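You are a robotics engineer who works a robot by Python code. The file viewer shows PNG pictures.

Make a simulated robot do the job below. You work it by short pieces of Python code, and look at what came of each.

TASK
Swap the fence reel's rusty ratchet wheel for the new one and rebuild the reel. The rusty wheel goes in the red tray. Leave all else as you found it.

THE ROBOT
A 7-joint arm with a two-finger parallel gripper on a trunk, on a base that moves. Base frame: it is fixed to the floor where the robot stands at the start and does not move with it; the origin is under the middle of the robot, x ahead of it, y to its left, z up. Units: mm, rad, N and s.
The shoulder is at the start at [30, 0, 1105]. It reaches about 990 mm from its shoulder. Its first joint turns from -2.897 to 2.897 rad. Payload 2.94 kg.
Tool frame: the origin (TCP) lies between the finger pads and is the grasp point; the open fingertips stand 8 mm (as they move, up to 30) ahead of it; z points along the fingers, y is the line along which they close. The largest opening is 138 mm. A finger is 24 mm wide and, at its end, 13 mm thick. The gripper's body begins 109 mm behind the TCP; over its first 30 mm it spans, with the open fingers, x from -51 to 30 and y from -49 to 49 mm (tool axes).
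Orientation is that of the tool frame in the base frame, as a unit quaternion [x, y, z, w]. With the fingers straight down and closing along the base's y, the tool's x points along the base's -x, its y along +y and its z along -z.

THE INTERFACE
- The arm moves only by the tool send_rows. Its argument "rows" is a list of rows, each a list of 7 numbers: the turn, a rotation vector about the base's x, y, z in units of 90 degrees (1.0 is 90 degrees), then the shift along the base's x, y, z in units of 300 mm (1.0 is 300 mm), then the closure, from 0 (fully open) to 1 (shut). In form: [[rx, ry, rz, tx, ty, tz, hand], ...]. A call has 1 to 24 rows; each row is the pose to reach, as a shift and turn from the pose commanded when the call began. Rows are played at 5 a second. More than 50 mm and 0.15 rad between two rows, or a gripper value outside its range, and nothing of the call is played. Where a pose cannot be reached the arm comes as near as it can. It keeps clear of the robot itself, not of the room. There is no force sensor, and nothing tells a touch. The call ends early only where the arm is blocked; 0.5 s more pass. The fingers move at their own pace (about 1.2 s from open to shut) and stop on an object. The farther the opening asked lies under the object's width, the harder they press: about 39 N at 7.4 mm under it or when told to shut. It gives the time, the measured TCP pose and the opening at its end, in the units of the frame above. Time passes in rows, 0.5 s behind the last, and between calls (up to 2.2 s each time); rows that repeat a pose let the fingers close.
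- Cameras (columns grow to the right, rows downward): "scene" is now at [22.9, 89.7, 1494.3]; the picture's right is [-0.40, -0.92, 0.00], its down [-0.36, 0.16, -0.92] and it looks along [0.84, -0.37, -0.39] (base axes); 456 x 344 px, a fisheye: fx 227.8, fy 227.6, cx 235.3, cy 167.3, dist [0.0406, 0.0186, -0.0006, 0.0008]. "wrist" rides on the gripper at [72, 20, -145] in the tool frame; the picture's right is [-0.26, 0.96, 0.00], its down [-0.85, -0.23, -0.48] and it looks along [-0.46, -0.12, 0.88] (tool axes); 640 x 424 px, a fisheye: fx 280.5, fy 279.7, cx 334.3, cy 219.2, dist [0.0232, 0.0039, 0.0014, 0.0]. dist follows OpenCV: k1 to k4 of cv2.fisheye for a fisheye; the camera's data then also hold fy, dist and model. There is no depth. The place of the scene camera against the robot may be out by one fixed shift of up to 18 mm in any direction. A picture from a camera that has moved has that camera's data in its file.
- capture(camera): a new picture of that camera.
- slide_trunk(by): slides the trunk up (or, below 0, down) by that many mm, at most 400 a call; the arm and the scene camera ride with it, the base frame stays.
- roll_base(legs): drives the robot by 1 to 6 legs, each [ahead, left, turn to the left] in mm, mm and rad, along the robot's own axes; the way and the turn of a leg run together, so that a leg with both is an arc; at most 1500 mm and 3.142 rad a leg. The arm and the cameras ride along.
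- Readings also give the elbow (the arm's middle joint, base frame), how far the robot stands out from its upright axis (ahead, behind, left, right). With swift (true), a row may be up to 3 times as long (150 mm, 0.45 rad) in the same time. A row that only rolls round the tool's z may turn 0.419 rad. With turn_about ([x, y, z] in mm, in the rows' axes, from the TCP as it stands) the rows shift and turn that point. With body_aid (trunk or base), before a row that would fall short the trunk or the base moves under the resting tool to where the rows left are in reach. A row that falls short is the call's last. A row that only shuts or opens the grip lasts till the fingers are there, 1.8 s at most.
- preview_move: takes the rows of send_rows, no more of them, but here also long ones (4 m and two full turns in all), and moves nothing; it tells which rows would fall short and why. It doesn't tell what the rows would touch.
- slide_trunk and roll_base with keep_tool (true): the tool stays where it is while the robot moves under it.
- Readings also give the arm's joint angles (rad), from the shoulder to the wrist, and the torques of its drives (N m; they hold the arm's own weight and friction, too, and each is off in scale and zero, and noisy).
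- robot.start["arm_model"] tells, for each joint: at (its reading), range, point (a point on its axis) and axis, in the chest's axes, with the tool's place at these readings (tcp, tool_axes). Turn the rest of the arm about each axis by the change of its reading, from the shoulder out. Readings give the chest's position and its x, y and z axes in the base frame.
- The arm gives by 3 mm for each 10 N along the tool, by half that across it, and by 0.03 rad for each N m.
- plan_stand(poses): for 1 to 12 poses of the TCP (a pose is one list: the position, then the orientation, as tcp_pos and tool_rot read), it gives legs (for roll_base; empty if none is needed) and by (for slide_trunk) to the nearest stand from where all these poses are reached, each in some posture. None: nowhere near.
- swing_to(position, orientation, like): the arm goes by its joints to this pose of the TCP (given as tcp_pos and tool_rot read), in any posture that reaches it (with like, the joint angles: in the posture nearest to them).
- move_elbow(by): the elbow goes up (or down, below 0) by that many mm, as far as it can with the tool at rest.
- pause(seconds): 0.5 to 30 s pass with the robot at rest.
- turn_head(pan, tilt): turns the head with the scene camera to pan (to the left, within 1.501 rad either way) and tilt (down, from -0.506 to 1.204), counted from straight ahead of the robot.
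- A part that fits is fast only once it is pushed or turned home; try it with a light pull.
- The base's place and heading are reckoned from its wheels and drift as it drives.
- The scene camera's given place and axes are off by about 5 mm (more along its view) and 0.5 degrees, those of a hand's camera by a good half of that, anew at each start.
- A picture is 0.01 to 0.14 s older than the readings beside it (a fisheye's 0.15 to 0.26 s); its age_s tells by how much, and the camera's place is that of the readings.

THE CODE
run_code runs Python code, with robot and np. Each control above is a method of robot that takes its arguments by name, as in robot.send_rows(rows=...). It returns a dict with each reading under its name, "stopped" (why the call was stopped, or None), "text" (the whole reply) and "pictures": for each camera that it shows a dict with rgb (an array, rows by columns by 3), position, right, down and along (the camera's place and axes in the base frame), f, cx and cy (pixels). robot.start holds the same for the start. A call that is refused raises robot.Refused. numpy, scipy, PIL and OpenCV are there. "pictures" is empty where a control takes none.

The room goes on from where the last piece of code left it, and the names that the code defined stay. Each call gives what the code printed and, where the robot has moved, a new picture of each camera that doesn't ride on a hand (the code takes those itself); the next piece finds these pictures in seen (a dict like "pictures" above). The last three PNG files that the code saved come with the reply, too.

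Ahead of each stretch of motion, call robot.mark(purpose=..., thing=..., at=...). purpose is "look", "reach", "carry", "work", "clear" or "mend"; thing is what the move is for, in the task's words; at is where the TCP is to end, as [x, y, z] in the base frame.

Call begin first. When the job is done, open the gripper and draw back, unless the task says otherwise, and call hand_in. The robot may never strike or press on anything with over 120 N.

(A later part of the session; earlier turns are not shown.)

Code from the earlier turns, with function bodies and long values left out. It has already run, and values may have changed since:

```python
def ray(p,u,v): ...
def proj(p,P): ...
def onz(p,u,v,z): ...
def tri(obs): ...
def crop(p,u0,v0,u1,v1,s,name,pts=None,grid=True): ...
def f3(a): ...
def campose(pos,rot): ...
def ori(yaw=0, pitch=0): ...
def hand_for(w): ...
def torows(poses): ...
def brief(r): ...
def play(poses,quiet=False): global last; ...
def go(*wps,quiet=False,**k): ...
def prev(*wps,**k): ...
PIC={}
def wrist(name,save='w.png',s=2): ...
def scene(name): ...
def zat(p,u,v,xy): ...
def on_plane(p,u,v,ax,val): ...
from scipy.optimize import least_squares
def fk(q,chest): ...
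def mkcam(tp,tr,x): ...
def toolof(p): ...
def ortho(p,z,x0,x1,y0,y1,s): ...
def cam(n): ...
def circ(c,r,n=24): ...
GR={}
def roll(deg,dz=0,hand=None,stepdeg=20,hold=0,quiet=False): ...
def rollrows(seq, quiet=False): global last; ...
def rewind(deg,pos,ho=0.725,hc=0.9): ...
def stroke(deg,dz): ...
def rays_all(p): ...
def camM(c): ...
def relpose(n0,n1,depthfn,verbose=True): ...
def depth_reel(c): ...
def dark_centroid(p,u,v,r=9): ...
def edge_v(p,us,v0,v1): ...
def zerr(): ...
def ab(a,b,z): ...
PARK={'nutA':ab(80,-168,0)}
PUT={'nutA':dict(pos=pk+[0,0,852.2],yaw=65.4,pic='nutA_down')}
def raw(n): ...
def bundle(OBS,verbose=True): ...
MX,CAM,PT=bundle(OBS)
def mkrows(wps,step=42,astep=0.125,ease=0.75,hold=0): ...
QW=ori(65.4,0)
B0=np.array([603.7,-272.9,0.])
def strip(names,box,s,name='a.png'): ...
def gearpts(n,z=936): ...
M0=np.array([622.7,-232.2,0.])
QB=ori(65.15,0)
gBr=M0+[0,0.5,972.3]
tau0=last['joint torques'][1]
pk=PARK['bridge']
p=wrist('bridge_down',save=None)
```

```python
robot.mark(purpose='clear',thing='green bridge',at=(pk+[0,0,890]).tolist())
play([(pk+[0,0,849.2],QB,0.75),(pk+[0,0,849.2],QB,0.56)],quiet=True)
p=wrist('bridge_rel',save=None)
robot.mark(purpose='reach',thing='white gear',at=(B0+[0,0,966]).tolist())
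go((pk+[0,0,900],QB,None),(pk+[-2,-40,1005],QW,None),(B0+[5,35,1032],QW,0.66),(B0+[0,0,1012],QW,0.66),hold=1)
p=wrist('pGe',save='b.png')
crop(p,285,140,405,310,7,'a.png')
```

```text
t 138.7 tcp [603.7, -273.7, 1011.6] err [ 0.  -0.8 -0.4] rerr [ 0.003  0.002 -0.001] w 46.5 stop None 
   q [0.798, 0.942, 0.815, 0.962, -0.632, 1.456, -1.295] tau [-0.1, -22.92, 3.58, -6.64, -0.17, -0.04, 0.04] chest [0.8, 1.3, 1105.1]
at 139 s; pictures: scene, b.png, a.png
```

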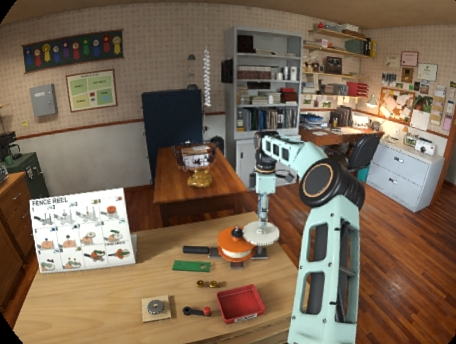

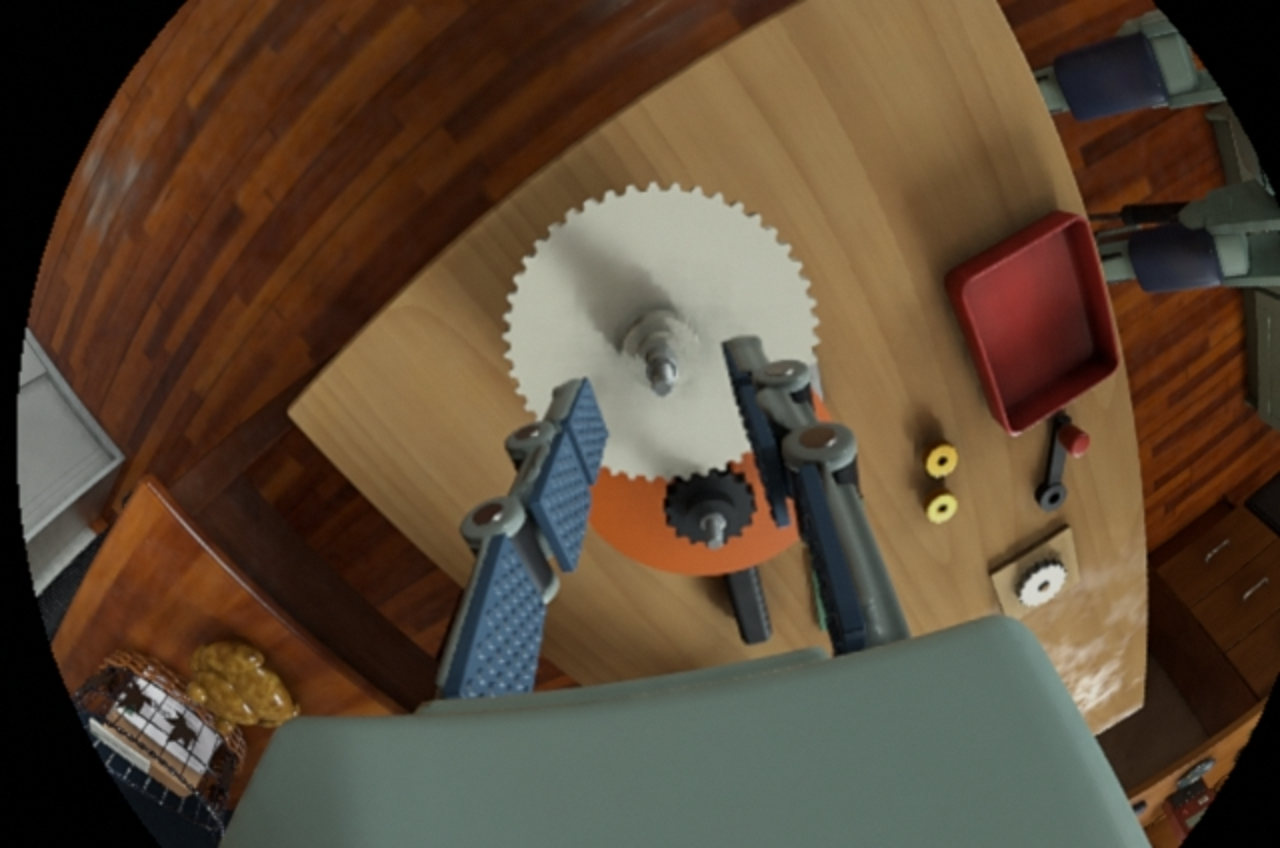

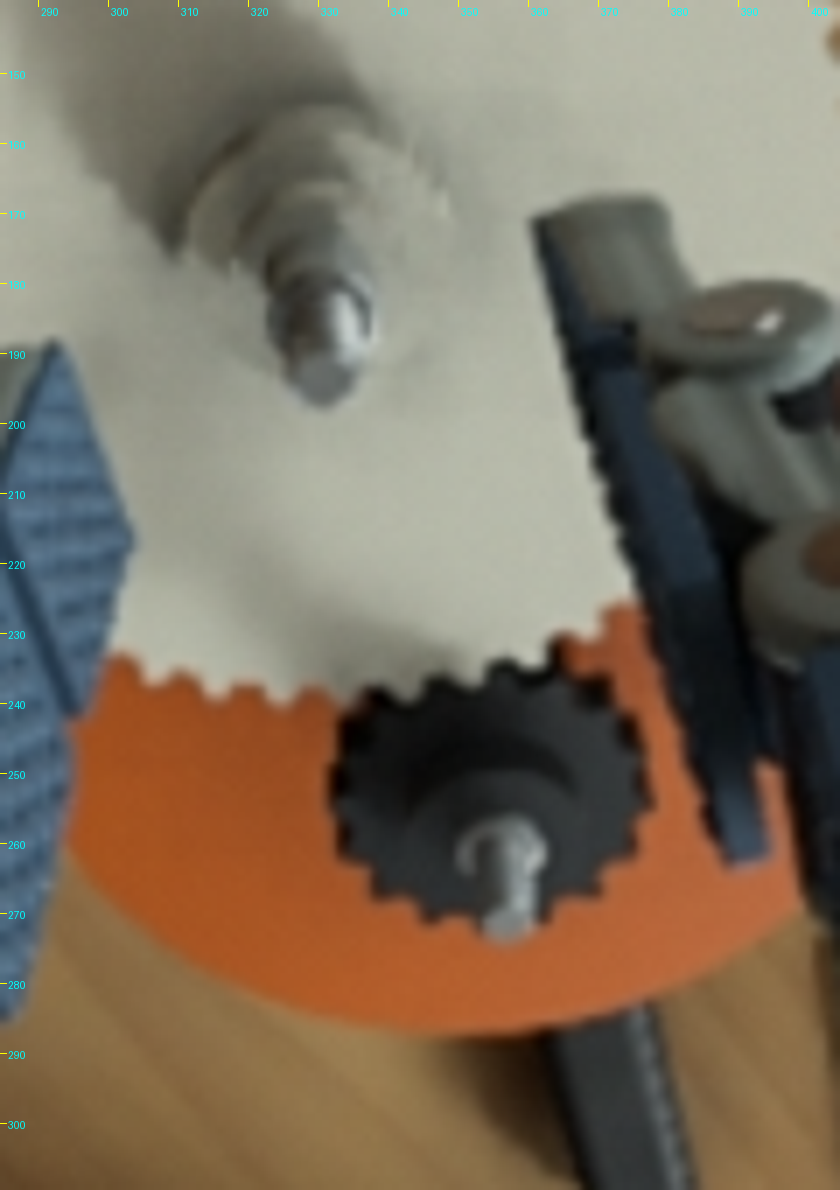

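```python
c=cam('pGe')
tB=onz(c,330.3,193.3,977.5);tA=onz(c,356.7,271.3,961);print(tB.round(1),tA.round(1))
tB[2]=0;tA[2]=0
pts=np.vstack([circ(tB+[0,0,933],16,30),circ(tB+[0,0,943],16,30),circ(tB+[0,0,949],10,20),circ(tA+[0,0,943],13,20),circ(tA+[0,0,933],24,32)])
im=PIC['pGe']['rgb'].astype(float);q=dict(PIC['pGe']);q['rgb']=np.clip((im-90)*2.3,0,255).astype(np.uint8)
crop(q,300,145,360,205,14,'a.png',proj(c,pts));q['rgb']=np.clip(im*3,0,255).astype(np.uint8);crop(q,322,222,387,282,14,'b.png',proj(c,pts))
```

```text
[ 604.4 -273.1  977.5] [ 640.4 -193.7  961. ]
at 139 s; pictures: a.png, b.png
```

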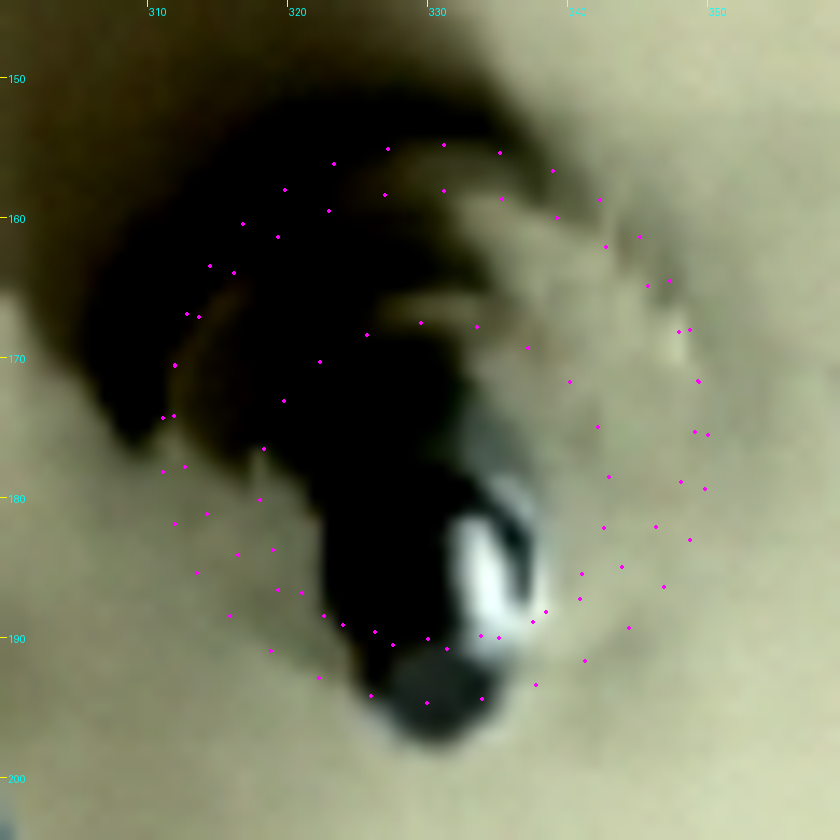

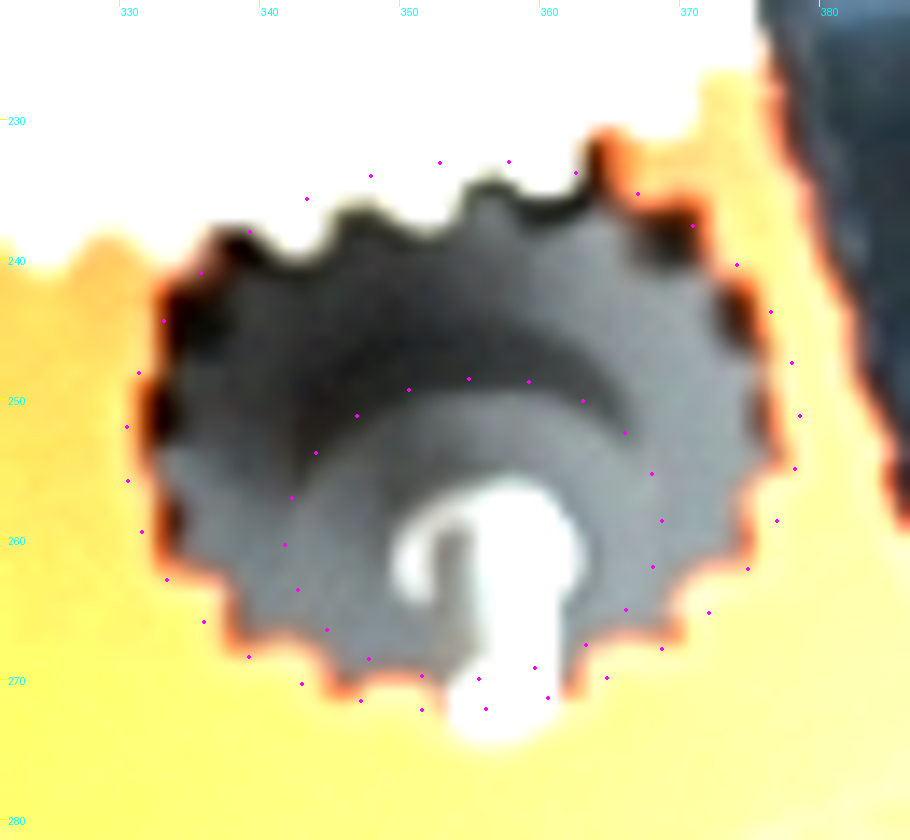

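```python
B0=np.array([604.0,-272.6,0.])
gG=B0+[0,0,965.7]
go((gG,QW,0.66),step=14,hold=1,quiet=True)
p=wrist('gGe0',save=None)
play([(gG,QW,0.86)]);tau0=last['joint torques'][1]
p=wrist('gGe',save=None)
GR['gear']=dict(cmd=gG.copy(),meas=np.array(last['tcp_pos']),w=last['grip_width'],pic='gGe')
robot.mark(purpose='carry',thing='white gear',at=(gG+[0,0,12]).tolist())
go((gG+[0,0,12],None,None),step=4,ease=0)
p=wrist('gGe1',save=None);print(zerr(),last['joint torques'][1]-tau0)
strip(['gGe0','gGe','gGe1'],(290,150,405,320),4)
```

```text
t 140.7 tcp [604.4, -273.2, 963.6] err [ 0.4 -0.6 -2.1] rerr [ 0.001 -0.002  0.002] w 31.8 stop None 
   q [0.81, 0.972, 0.789, 1.049, -0.644, 1.344, -1.271] tau [0.91, -22.6, 3.77, -7.57, -0.4, -0.13, -0.01] chest [0.8, 1.3, 1105.1]
t 141.7 tcp [604.2, -271.9, 976.3] err [ 0.2  0.7 -1.4] rerr [0. 0. 0.] w 31.8 stop None 
   q [0.806, 0.962, 0.791, 1.03, -0.637, 1.37, -1.278] tau [0.9, -23.8, 4.02, -9.03, -0.63, -0.61, -0.05] chest [0.7, 1.4, 1105.1]
-1.457764095126322 -1.1999999999999993
at 142 s; pictures: scene, a.png
```

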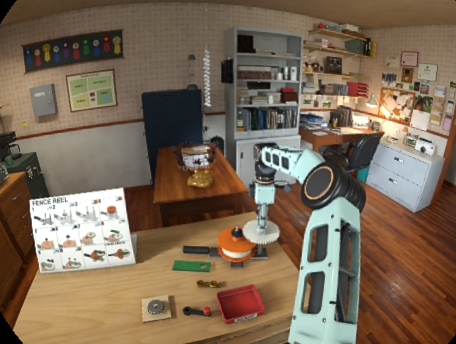

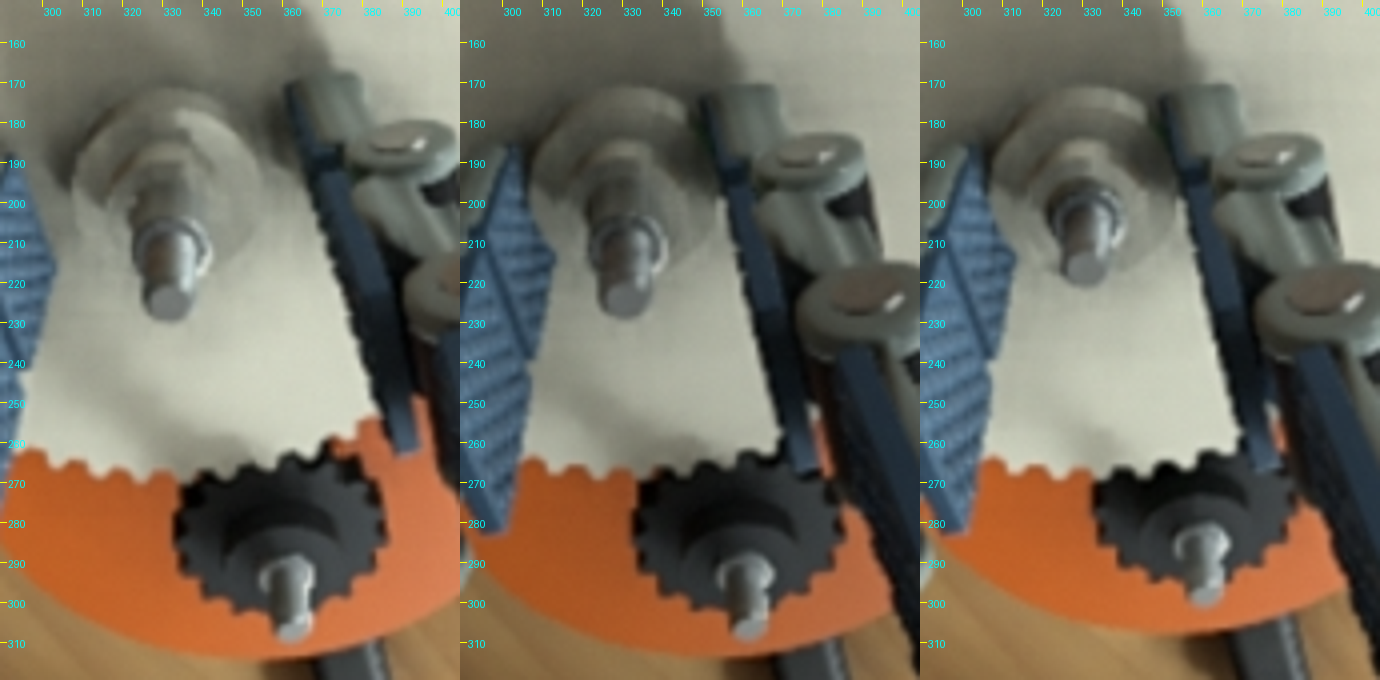

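```python
PARK['gear']=np.array([440,-262,0.]);pk=PARK['gear']
robot.mark(purpose='carry',thing='white gear',at=(pk+[0,0,861]).tolist())
go((gG+[0,0,66],None,None),step=13,hold=1,quiet=True)
p=wrist('gear_up',save=None)
go((gG+[-25,2,74],None,None),(pk+[15,0,1005],QW,None),(pk+[0,0,920],QW,None),(pk+[0,0,874],QW,None))
print(zerr())
p=wrist('gear_low',save='b.png')
```

```text
t 145.2 tcp [439.7, -262.1, 871.4] err [-0.3 -0.1 -2.6] rerr [ 0.001 -0.002  0.   ] w 31.8 stop None 
   q [1.148, 0.744, 0.773, 1.827, -0.677, 0.853, -1.183] tau [0.13, -18.26, 4.15, -6.22, -0.12, 0.1, 0.02] chest [0.9, 1.1, 1104.9]
-2.3086959144621915
at 145 s; pictures: scene, b.png
```

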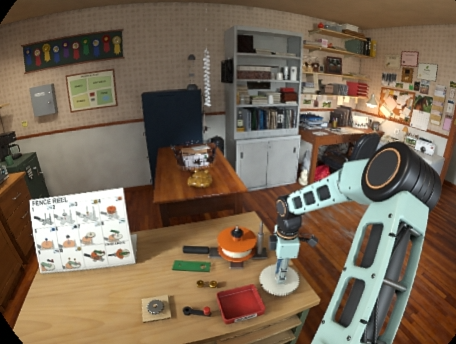

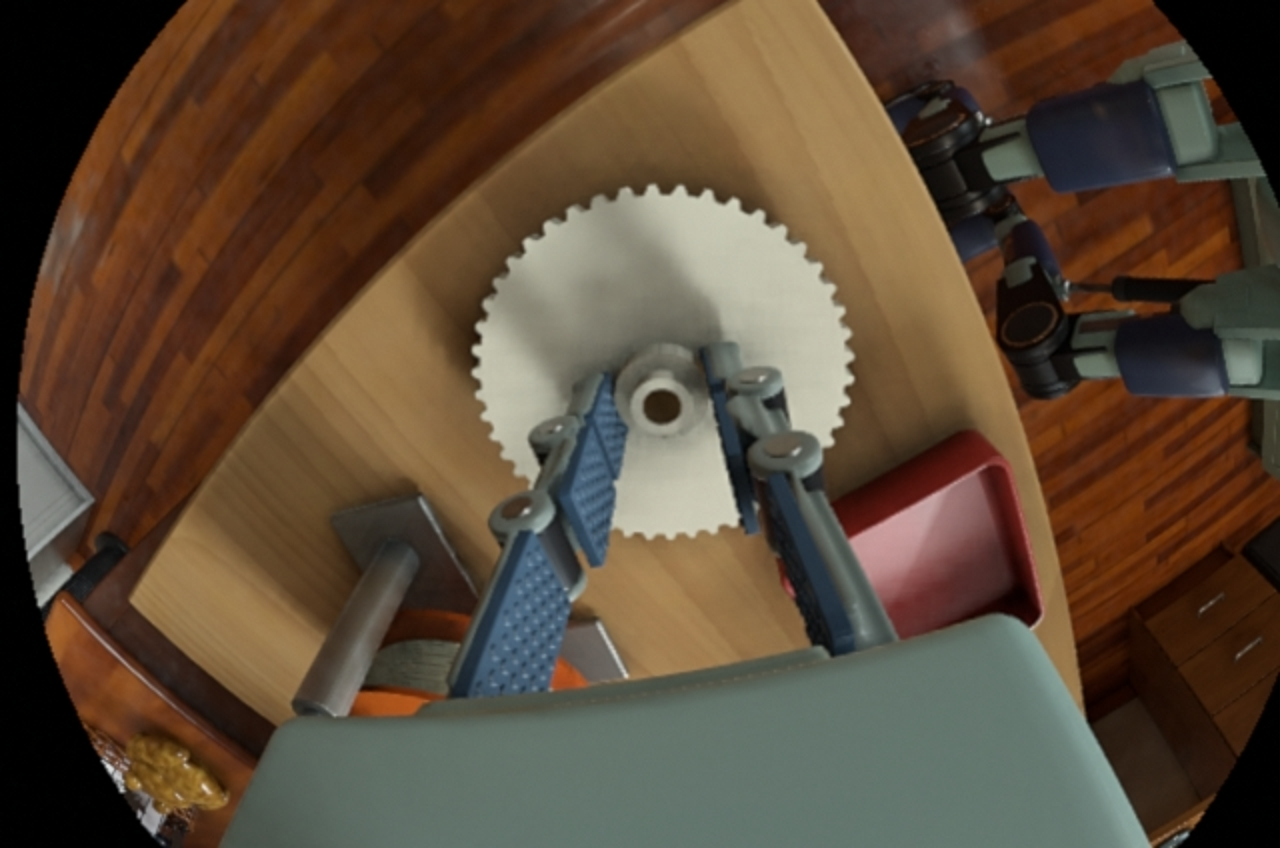

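```python
print(zat(cam('gear_low'),158,355,B0))
go((pk+[0,0,861.5],None,None),step=6,hold=1);print(zerr())
p=wrist('gear_down',save=None);strip(['gear_low','gear_down'],(220,80,440,280),3)
```

```text
[ 604.1 -273.   918. ]
t 146.1 tcp [441.1, -262.8, 861.3] err [ 1.1 -0.8 -0.2] rerr [-0.002 -0.001  0.   ] w 31.8 stop None 
   q [1.138, 0.763, 0.756, 1.829, -0.693, 0.834, -1.173] tau [0.07, -17.92, 4.12, -5.64, -0.1, -0.02, 0.04] chest [0.9, 1.1, 1104.9]
-0.5026811383335144
at 146 s; pictures: scene, a.png
```

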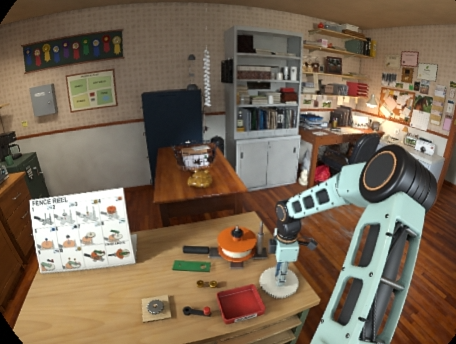

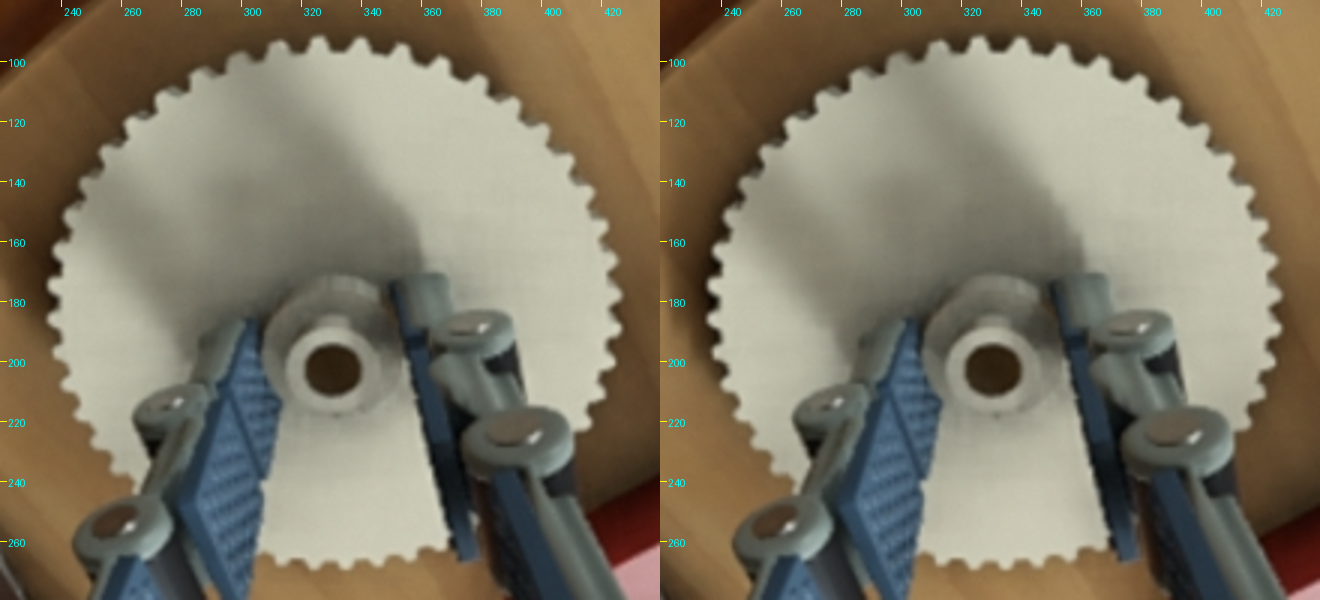

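```python
play([(pk+[0,0,859.5],QW,0.86)]);print(zerr())
PUT['gear']=dict(pos=pk+[0,0,860.3],yaw=65.4,pic='gear_down')
robot.mark(purpose='clear',thing='white gear',at=(pk+[0,0,900]).tolist())
play([(pk+[0,0,860],QW,0.66)],quiet=True)
p=wrist('gear_rel',save=None)
A0=np.array([641.4,-191.3,0.])
robot.mark(purpose='reach',thing='black pinion',at=(A0+[0,0,965]).tolist())
go((pk+[0,0,905],QW,None),(pk+[50,25,1000],QW,None),(A0+[-35,-10,1028],QW,0.62),(A0+[0,0,1002],QW,0.55),hold=1)
p=wrist('pPi',save='b.png');c=cam('pPi')
q=dict(p);q['rgb']=np.clip(p['rgb']*2.,0,255).astype(np.uint8)
crop(q,285,130,380,225,10,'a.png',proj(c,np.vstack([circ(A0+[0,0,933],23.5,32),circ(A0+[0,0,943],12.5),A0+[0,0,959.3]])))
```

```text
t 146.4 tcp [441.2, -262.7, 861.2] err [ 1.2 -0.7  1.7] rerr [-0.002 -0.001  0.002] w 31.8 stop None 
   q [1.136, 0.763, 0.756, 1.829, -0.693, 0.833, -1.173] tau [-0.44, -15.97, 3.31, -5.6, -0.21, 0.0, 0.1] chest [0.7, 1.2, 1104.9]
1.4476389727011565
t 149.6 tcp [642.0, -193.4, 999.8] err [ 0.6 -2.1 -2.2] rerr [ 0.001 -0.002  0.002] w 62.5 stop None 
   q [0.644, 0.965, 0.799, 0.937, -0.635, 1.445, -1.164] tau [0.62, -23.1, 4.08, -6.68, -0.04, -0.03, 0.05] chest [0.1, -0.6, 1105.0]
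at 150 s; pictures: scene, b.png, a.png
```

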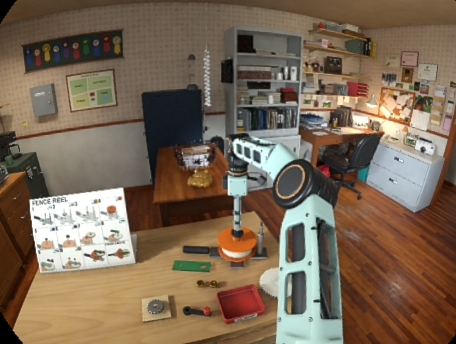

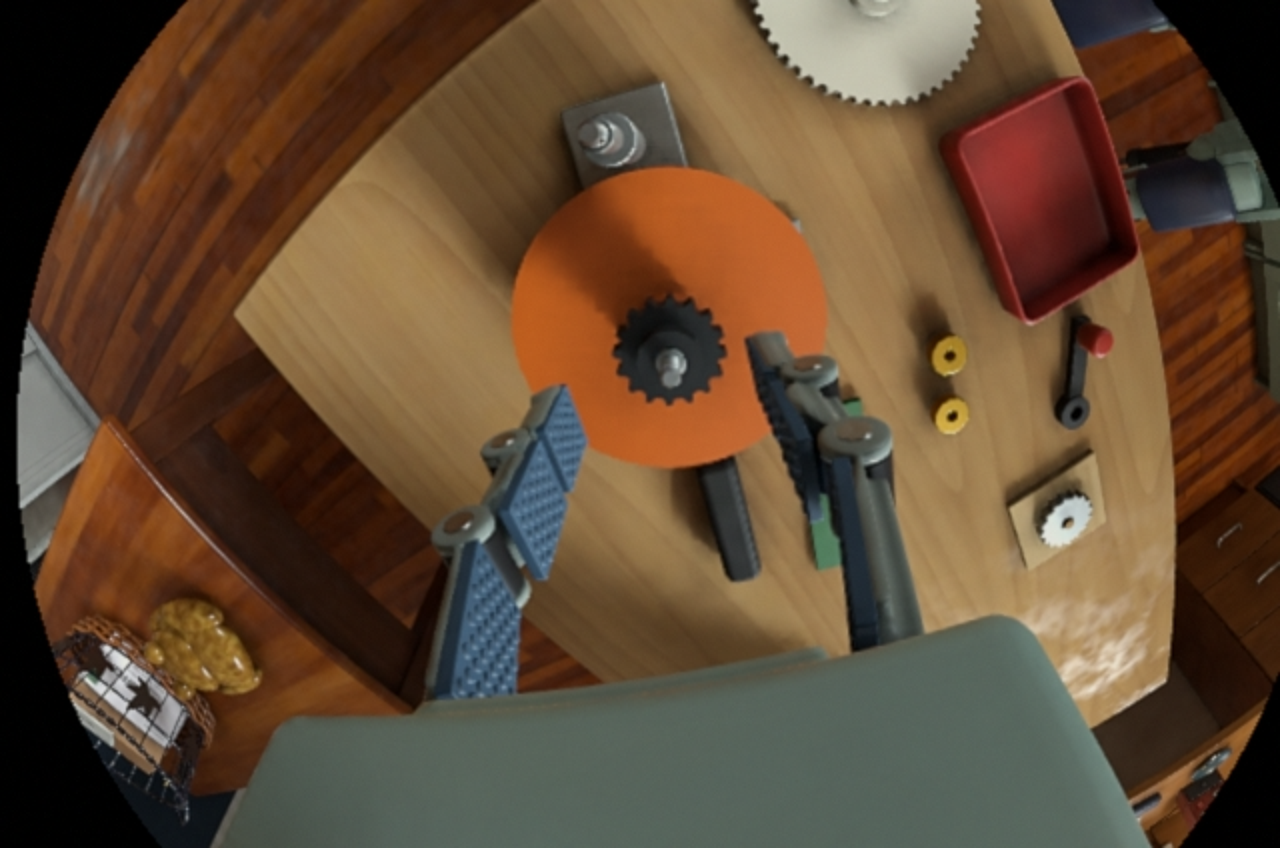

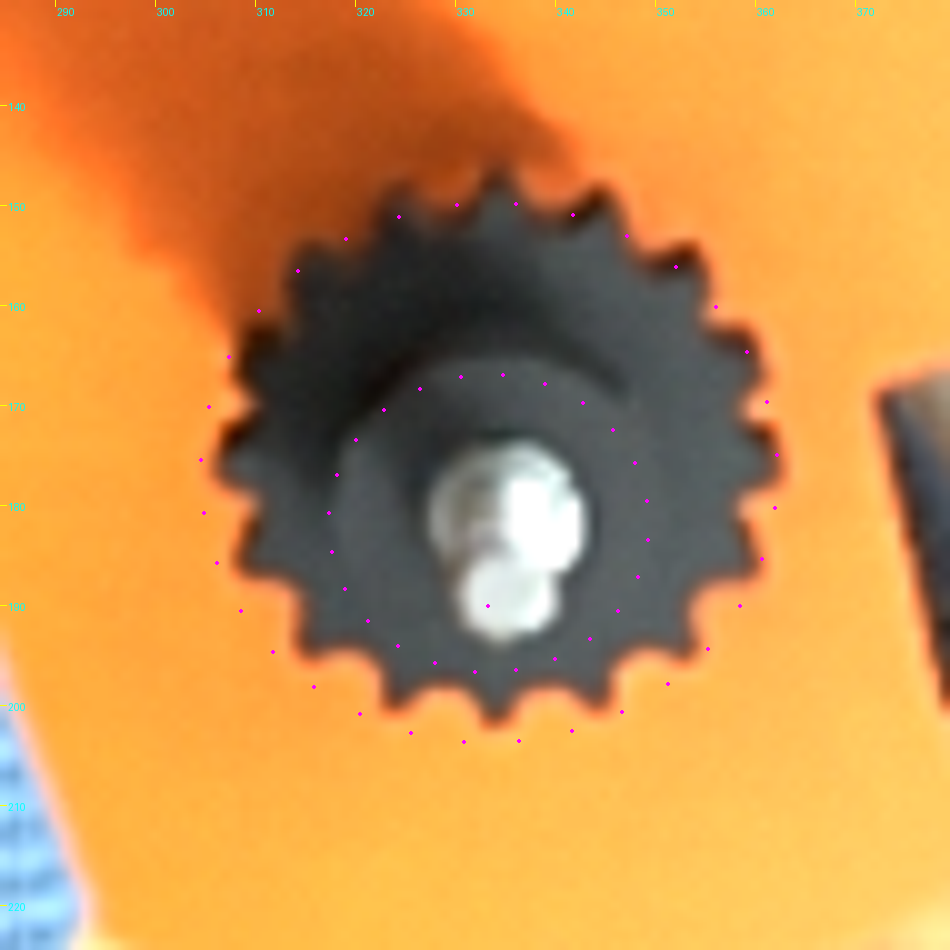

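```python
print(onz(c,335.2,189,959.3).round(1),onz(c,334.3,175.5,933).round(1))
gP=A0+[-0.5,0.3,965.8]
go((gP,QW,0.7),step=13,hold=1)
p=wrist('gPi0',save=None)
play([(gP,QW,0.9)]);tau0=last['joint torques'][1]
p=wrist('gPi',save=None)
GR['pinion']=dict(cmd=gP.copy(),meas=np.array(last['tcp_pos']),w=last['grip_width'],pic='gPi')
robot.mark(purpose='carry',thing='black pinion',at=(gP+[0,0,12]).tolist())
go((gP+[0,0,12],None,None),step=4,ease=0)
p=wrist('gPi1',save=None);print(zerr(),last['joint torques'][1]-tau0)
strip(['gPi0','gPi','gPi1'],(285,145,375,235),5)
```

```text
[ 639.8 -191.1  959.3] [ 639.6 -192.3  933. ]
t 150.7 tcp [641.4, -192.9, 965.3] err [ 0.5 -1.9 -0.5] rerr [ 0.001 -0.002  0.   ] w 41.8 stop None 
   q [0.656, 0.984, 0.782, 1.014, -0.642, 1.358, -1.141] tau [-0.29, -22.19, 3.8, -6.51, -0.11, -0.03, 0.04] chest [0.2, -0.6, 1105.0]
t 151.5 tcp [641.5, -192.7, 964.9] err [ 0.6 -1.7 -0.9] rerr [ 0.001 -0.002  0.   ] w 26.0 stop None 
   q [0.656, 0.984, 0.782, 1.016, -0.642, 1.358, -1.14] tau [0.16, -22.94, 4.07, -6.98, -0.07, 0.06, 0.0] chest [0.2, -0.6, 1105.0]
t 152.4 tcp [641.9, -191.7, 975.6] err [ 1.  -0.7 -2.2] rerr [ 0.001 -0.002  0.   ] w 26.0 stop None 
   q [0.653, 0.974, 0.784, 0.997, -0.635, 1.382, -1.147] tau [-0.07, -22.92, 4.04, -7.16, -0.02, 0.1, -0.03] chest [0.2, -0.6, 1105.0]
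-1.5231649360043775 0.019999999999999574
at 152 s; pictures: scene, a.png
```

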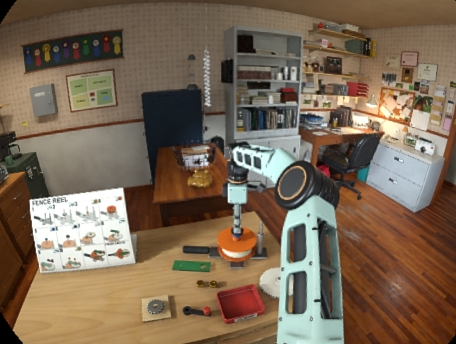

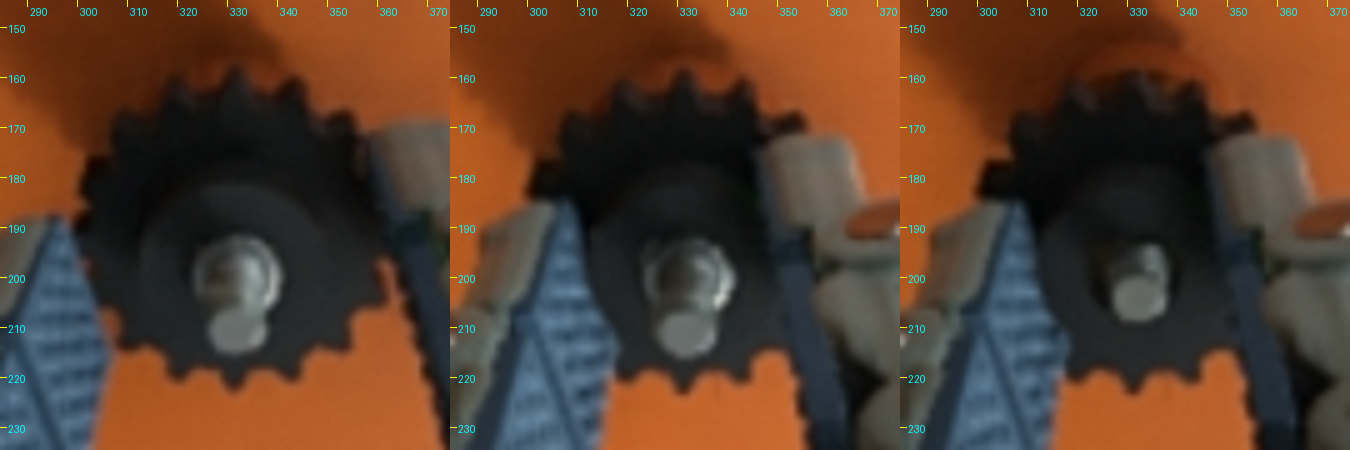

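```python
PARK['pinion']=ab(178,-172,0);pk=PARK['pinion'];print(pk)
robot.mark(purpose='carry',thing='black pinion',at=(pk+[0,0,861]).tolist())
go((gP+[0,0,48],None,None),step=13,hold=1,quiet=True)
p=wrist('pinion_up',save='b.png')
go((gP+[-8,25,54],None,None),(pk+[10,-45,985],QW,None),(pk+[0,0,905],QW,None),(pk+[0,0,860.5],QW,None),hold=1)
print(zerr())
p=wrist('pinion_down',save=None);strip(['pinion_up','pinion_down'],(285,125,375,235),6)
```

```text
[559.10937027  42.14432368   0.        ]
t 156.0 tcp [558.2, 40.4, 860.9] err [-0.9 -1.7  0.4] rerr [ 0.001 -0.002  0.   ] w 26.0 stop None 
   q [0.452, 0.86, 0.766, 1.656, -0.717, 0.927, -0.553] tau [-0.48, -17.59, 4.4, -5.56, 0.04, 0.03, -0.02] chest [-0.1, -0.0, 1106.1]
0.4908585904956908
at 156 s; pictures: scene, b.png, a.png
```

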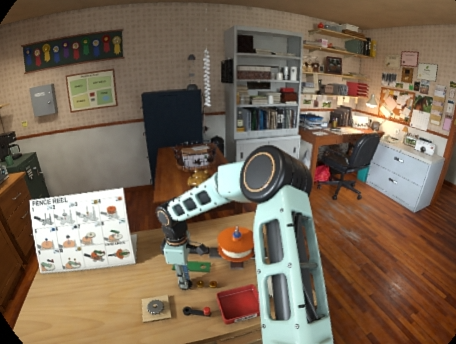

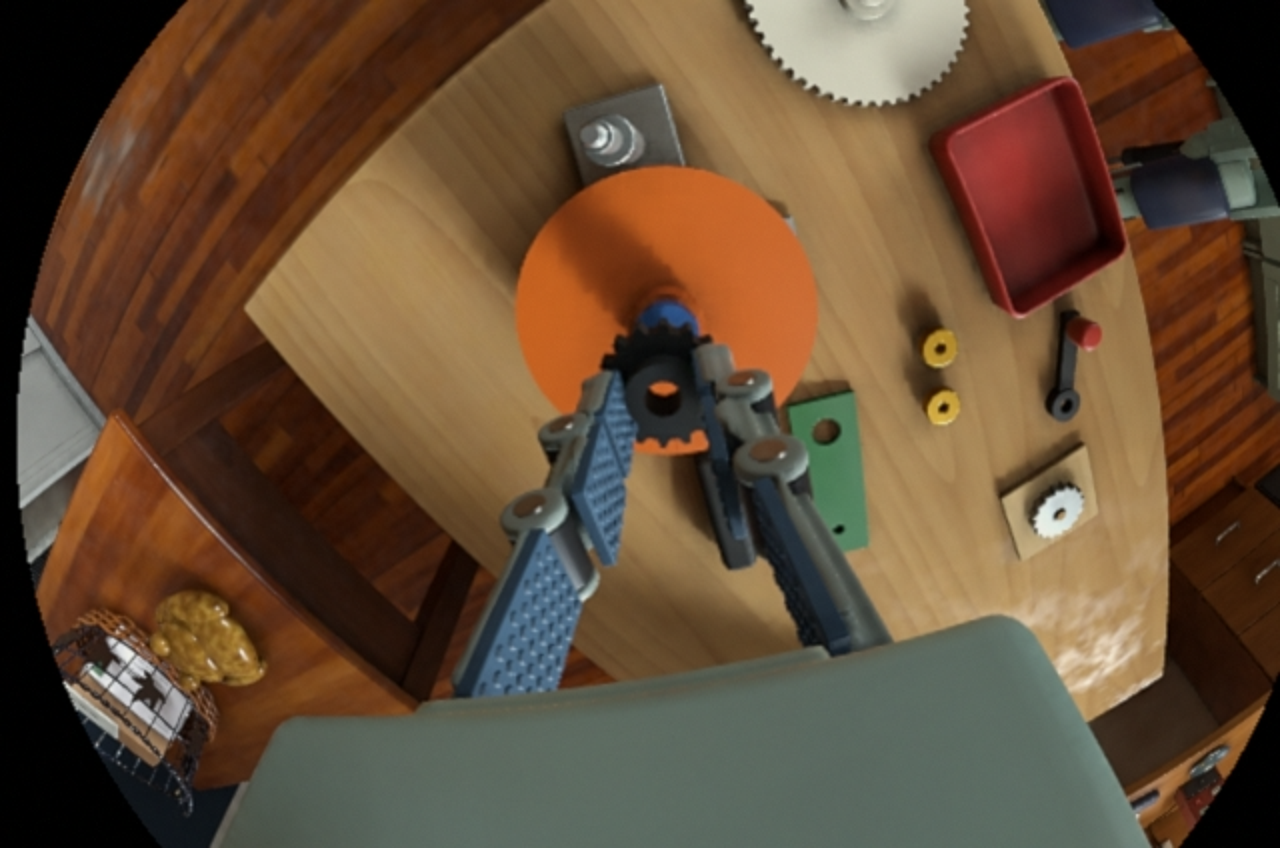

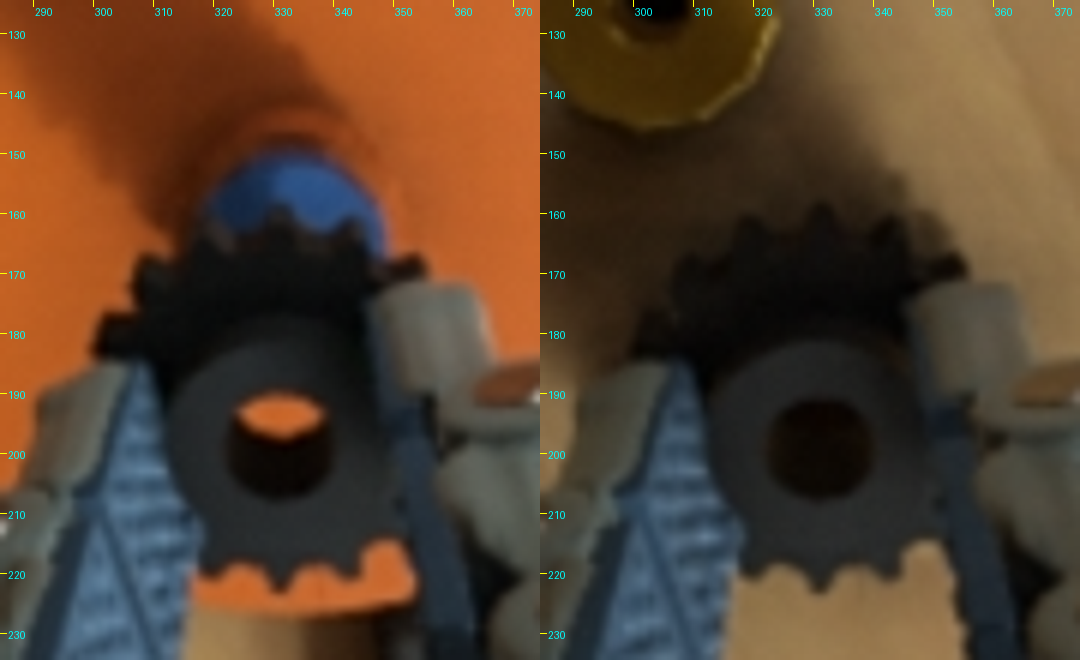

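```python
def fitcirc(obs,cen,r0,z0):
    # obs: list of (camera, [(u,v),...]); circle about a vertical axis through cen
    def res(x):
        return np.concatenate([[np.linalg.norm(onz(c,u,v,x[1])[:2]-cen[:2])-x[0] for u,v in pts] for c,pts in obs])
    s=least_squares(res,[r0,z0]);return s.x.round(1),s.fun.round(1)
Ab=PT['capA'];cl=cam('nutA_low');c1=cam('r1');cu=cam('pinion_up')
print('flange top',fitcirc([(cl,[(40,78),(60,84),(80,103),(100,133),(120,176),(131,225),(128,262),(112,284),(95,289),(70,283),(45,266)]),(c1,[(319,100),(280,113.5),(356,106),(381.5,143),(253,150)])],Ab,70,895))
print('hub base',fitcirc([(cl,[(42,173),(54,182),(61,196),(63.5,211),(62,221)]),(c1,[(319.5,141.3),(308,145.5),(330,145.5)])],Ab,18,895))
print('hub top',fitcirc([(cl,[(23,183),(33,189),(41,203),(46,219),(45.5,231)]),(c1,[(319,152.3),(308,156.5),(331,155.5)])],Ab,18,912))
crop(PIC['nutA_low'],0,160,80,260,12,'a.png',proj(cl,np.vstack([circ(A0+[0,0,913],17.5,40),circ(A0+[0,0,913],15,40),circ(A0+[0,0,923],23,40)])))
crop(PIC['pinion_up'],305,130,365,180,16,'b.png',proj(cu,np.vstack([circ(A0+[0,0,913],17.5,40),circ(A0+[0,0,895],17.5,40),circ(A0+[0,0,923],15,40)])))
```

```text
flange top (array([ 75.5, 899.7]), array([ 0. ,  1.4,  1.2,  1. ,  1.6,  0.9, -0.3, -0.7,  0. ,  0.9,  0.7,
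       -1. , -3.2, -0.1, -0.9, -1.5]))
hub base (array([ 18.5, 900. ]), array([-1.3,  0.2,  0.2,  0. ,  1.2,  0.8, -0.4, -0.7]))
hub top (array([ 17.4, 915.1]), array([-0.9,  0.4, -0.1,  0.1,  1.1, -0. ,  0.1, -0.7]))
at 156 s; pictures: a.png, b.png
```

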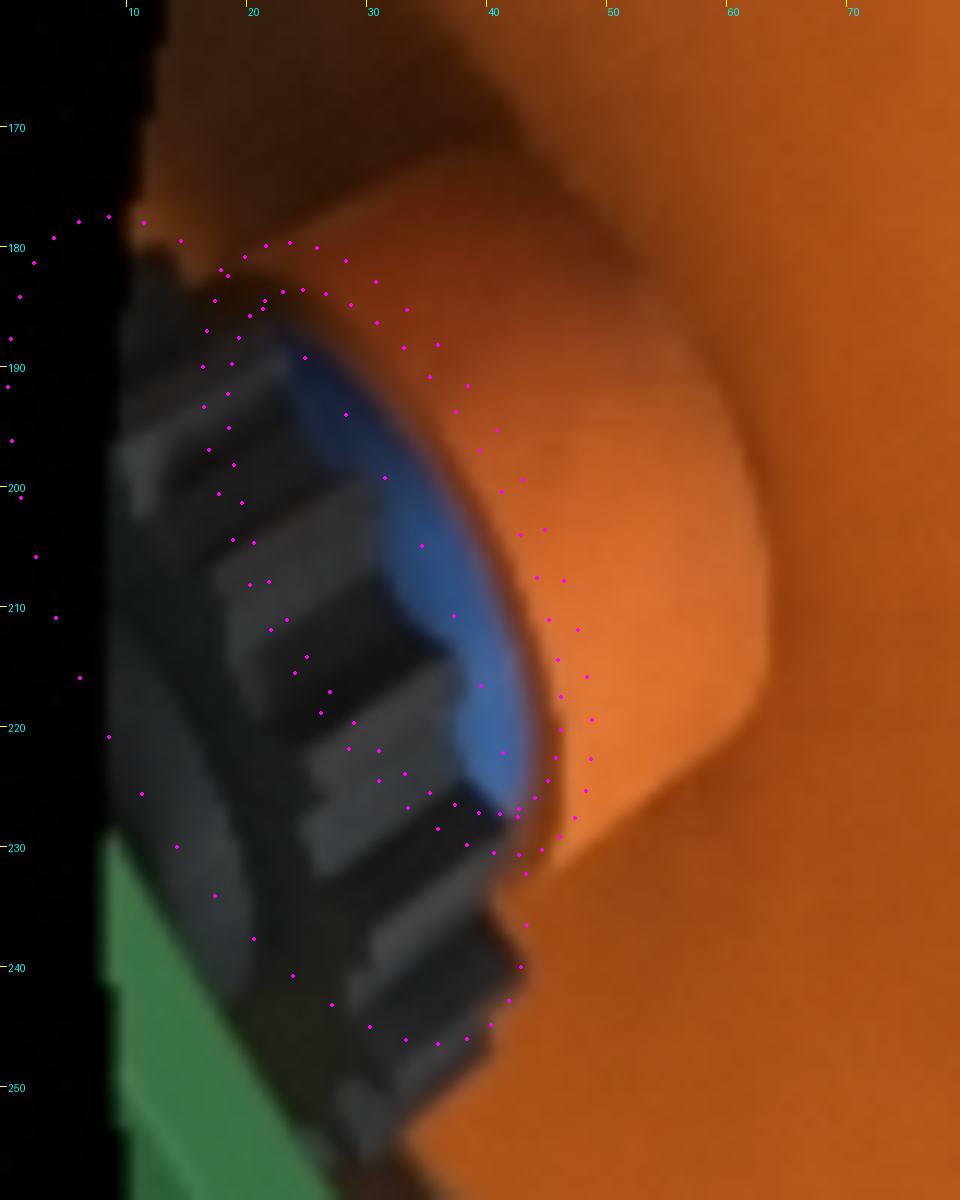

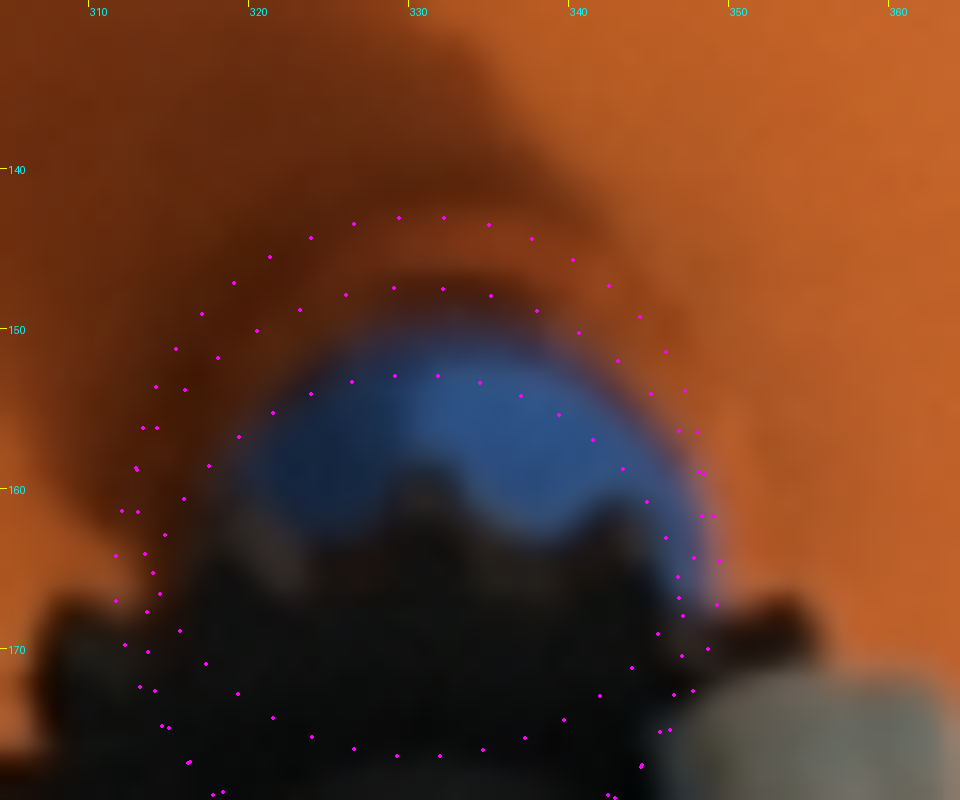

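```python
PUT['pinion']=dict(pos=pk+[0,0,860.5],yaw=65.4,pic='pinion_down')
robot.mark(purpose='clear',thing='black pinion',at=(pk+[0,0,895]).tolist())
play([(pk+[0,0,860],QW,0.68)],quiet=True)
p=wrist('pinion_rel',save=None)
A0=np.array([641.0,-191.2,0.])
gS=A0+[-0.3,0.5,947.8]
robot.mark(purpose='reach',thing='blue spacer',at=gS.tolist())
go((pk+[0,0,900],QW,None),(pk+[15,-50,985],QW,None),(A0+[-8,25,1010],QW,0.66),(gS+[0,0,35],QW,0.66),quiet=True)
p=wrist('pBl',save=None)
go((gS,QW,0.66),step=13,hold=1);print(zerr())
p=wrist('gBl0',save=None);c=cam('gBl0')
crop(p,285,145,375,245,10,'a.png',proj(c,np.vstack([circ(A0+[0,0,923],16,32),circ(A0+[0,0,915],18),A0+[0,0,959.3]])))
strip(['pinion_down','pinion_rel','pBl'],(285,125,375,235),5,'b.png')
```

```text
t 160.5 tcp [641.2, -190.3, 947.0] err [ 0.5  0.4 -0.8] rerr [ 0.003 -0.001  0.002] w 47.3 stop None 
   q [0.665, 1.004, 0.787, 1.042, -0.661, 1.321, -1.127] tau [0.49, -23.03, 4.08, -6.43, -0.09, -0.05, 0.02] chest [-0.7, -0.2, 1104.2]
-1.2353804483907425
at 161 s; pictures: scene, a.png, b.png
```

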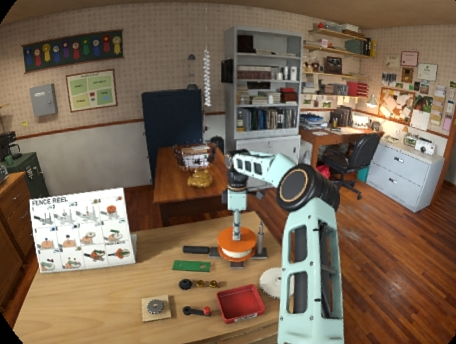

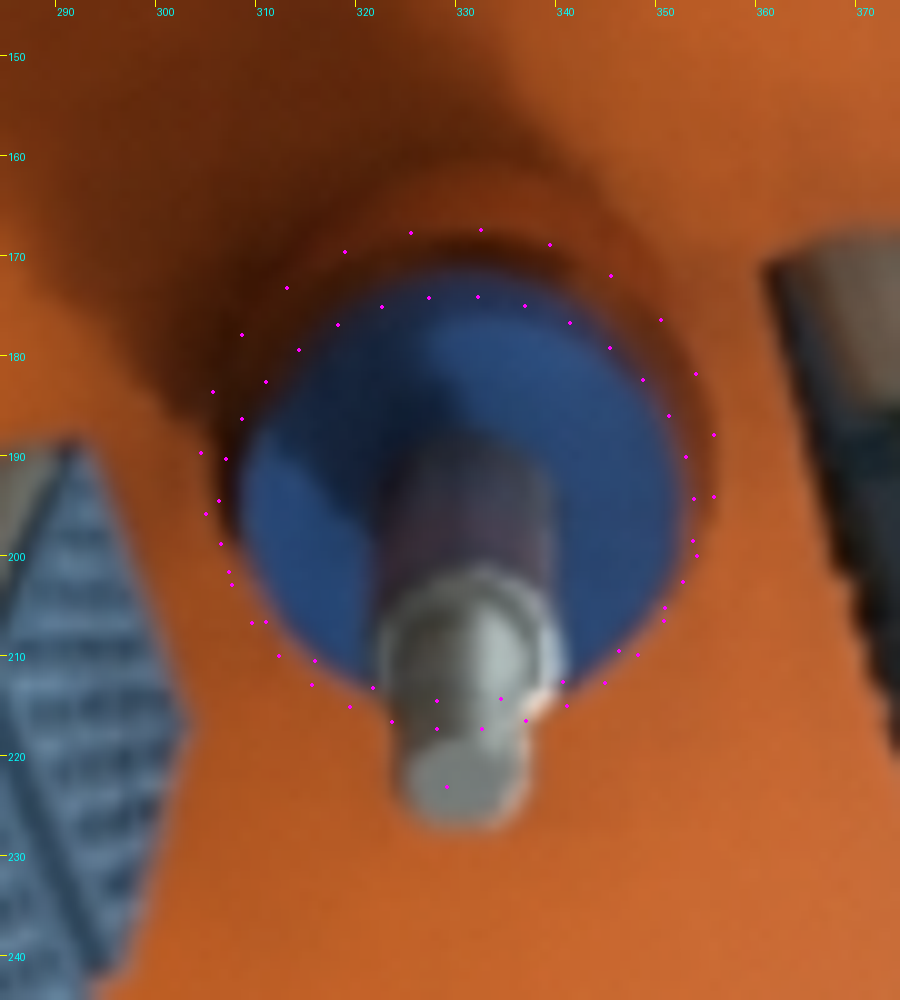

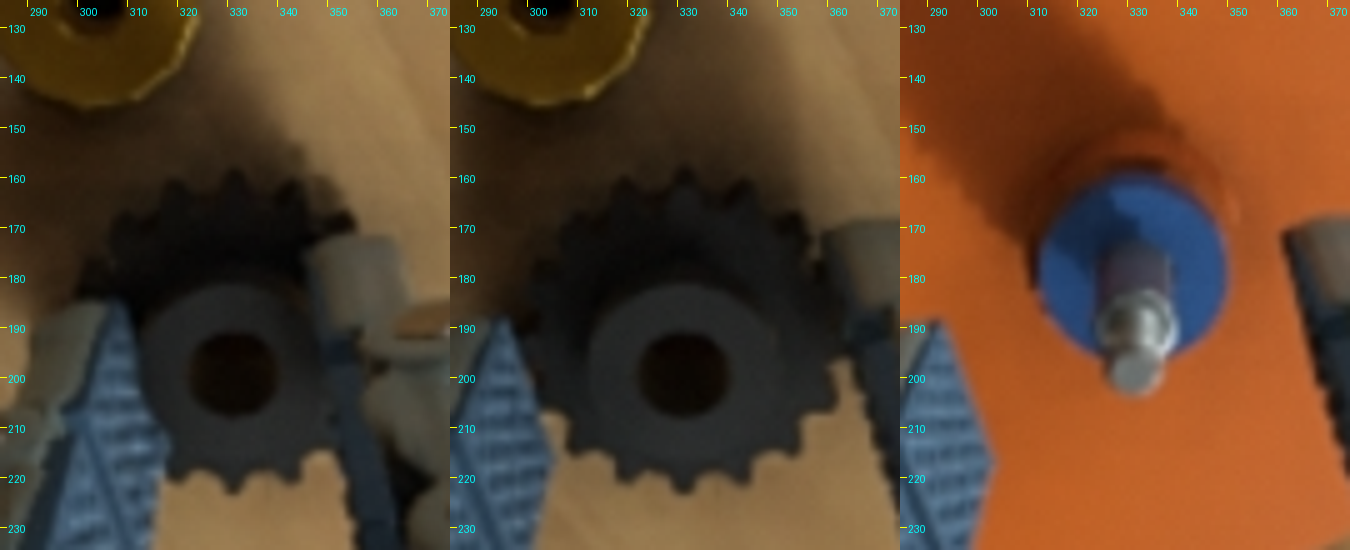

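```python
play([(gS,QW,0.87)]);tau0=last['joint torques'][1]
p=wrist('gBl',save=None)
GR['blue']=dict(cmd=gS.copy(),meas=np.array(last['tcp_pos']),w=last['grip_width'],pic='gBl')
assert 28<last['grip_width']<33
robot.mark(purpose='carry',thing='blue spacer',at=(gS+[0,0,56]).tolist())
go((gS+[0,0,12],None,None),step=4,ease=0)
assert last['joint torques'][1]-tau0>-2
p=wrist('gBl1',save=None);print(zerr(),last['joint torques'][1]-tau0)
go((gS+[0,0,56],None,None),step=13,hold=1)
p=wrist('blue_up',save=None)
strip(['gBl','gBl1','blue_up'],(285,135,375,235),5)
```

```text
t 161.3 tcp [641.2, -190.6, 948.0] err [0.5 0.1 0.2] rerr [ 0.003 -0.001  0.002] w 30.1 stop None 
   q [0.665, 1.002, 0.787, 1.04, -0.66, 1.323, -1.127] tau [0.17, -22.86, 4.2, -6.81, -0.07, 0.02, 0.0] chest [-0.7, -0.2, 1104.2]
t 162.3 tcp [641.2, -192.2, 958.6] err [ 0.5 -1.5 -1.2] rerr [ 0.002 -0.003  0.004] w 30.1 stop None 
   q [0.663, 0.99, 0.791, 1.026, -0.651, 1.346, -1.134] tau [-0.09, -22.3, 4.14, -6.93, -0.08, 0.04, 0.01] chest [-0.8, -0.2, 1104.2]
-0.6485177833048965 0.5599999999999987
t 163.4 tcp [641.6, -191.5, 1002.7] err [ 0.9 -0.8 -1.1] rerr [ 0.002 -0.003  0.002] w 30.1 stop None 
   q [0.646, 0.953, 0.796, 0.951, -0.625, 1.438, -1.162] tau [-0.16, -22.45, 3.81, -7.18, -0.05, 0.12, -0.04] chest [-0.8, -0.2, 1104.2]
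at 163 s; pictures: scene, a.png
```

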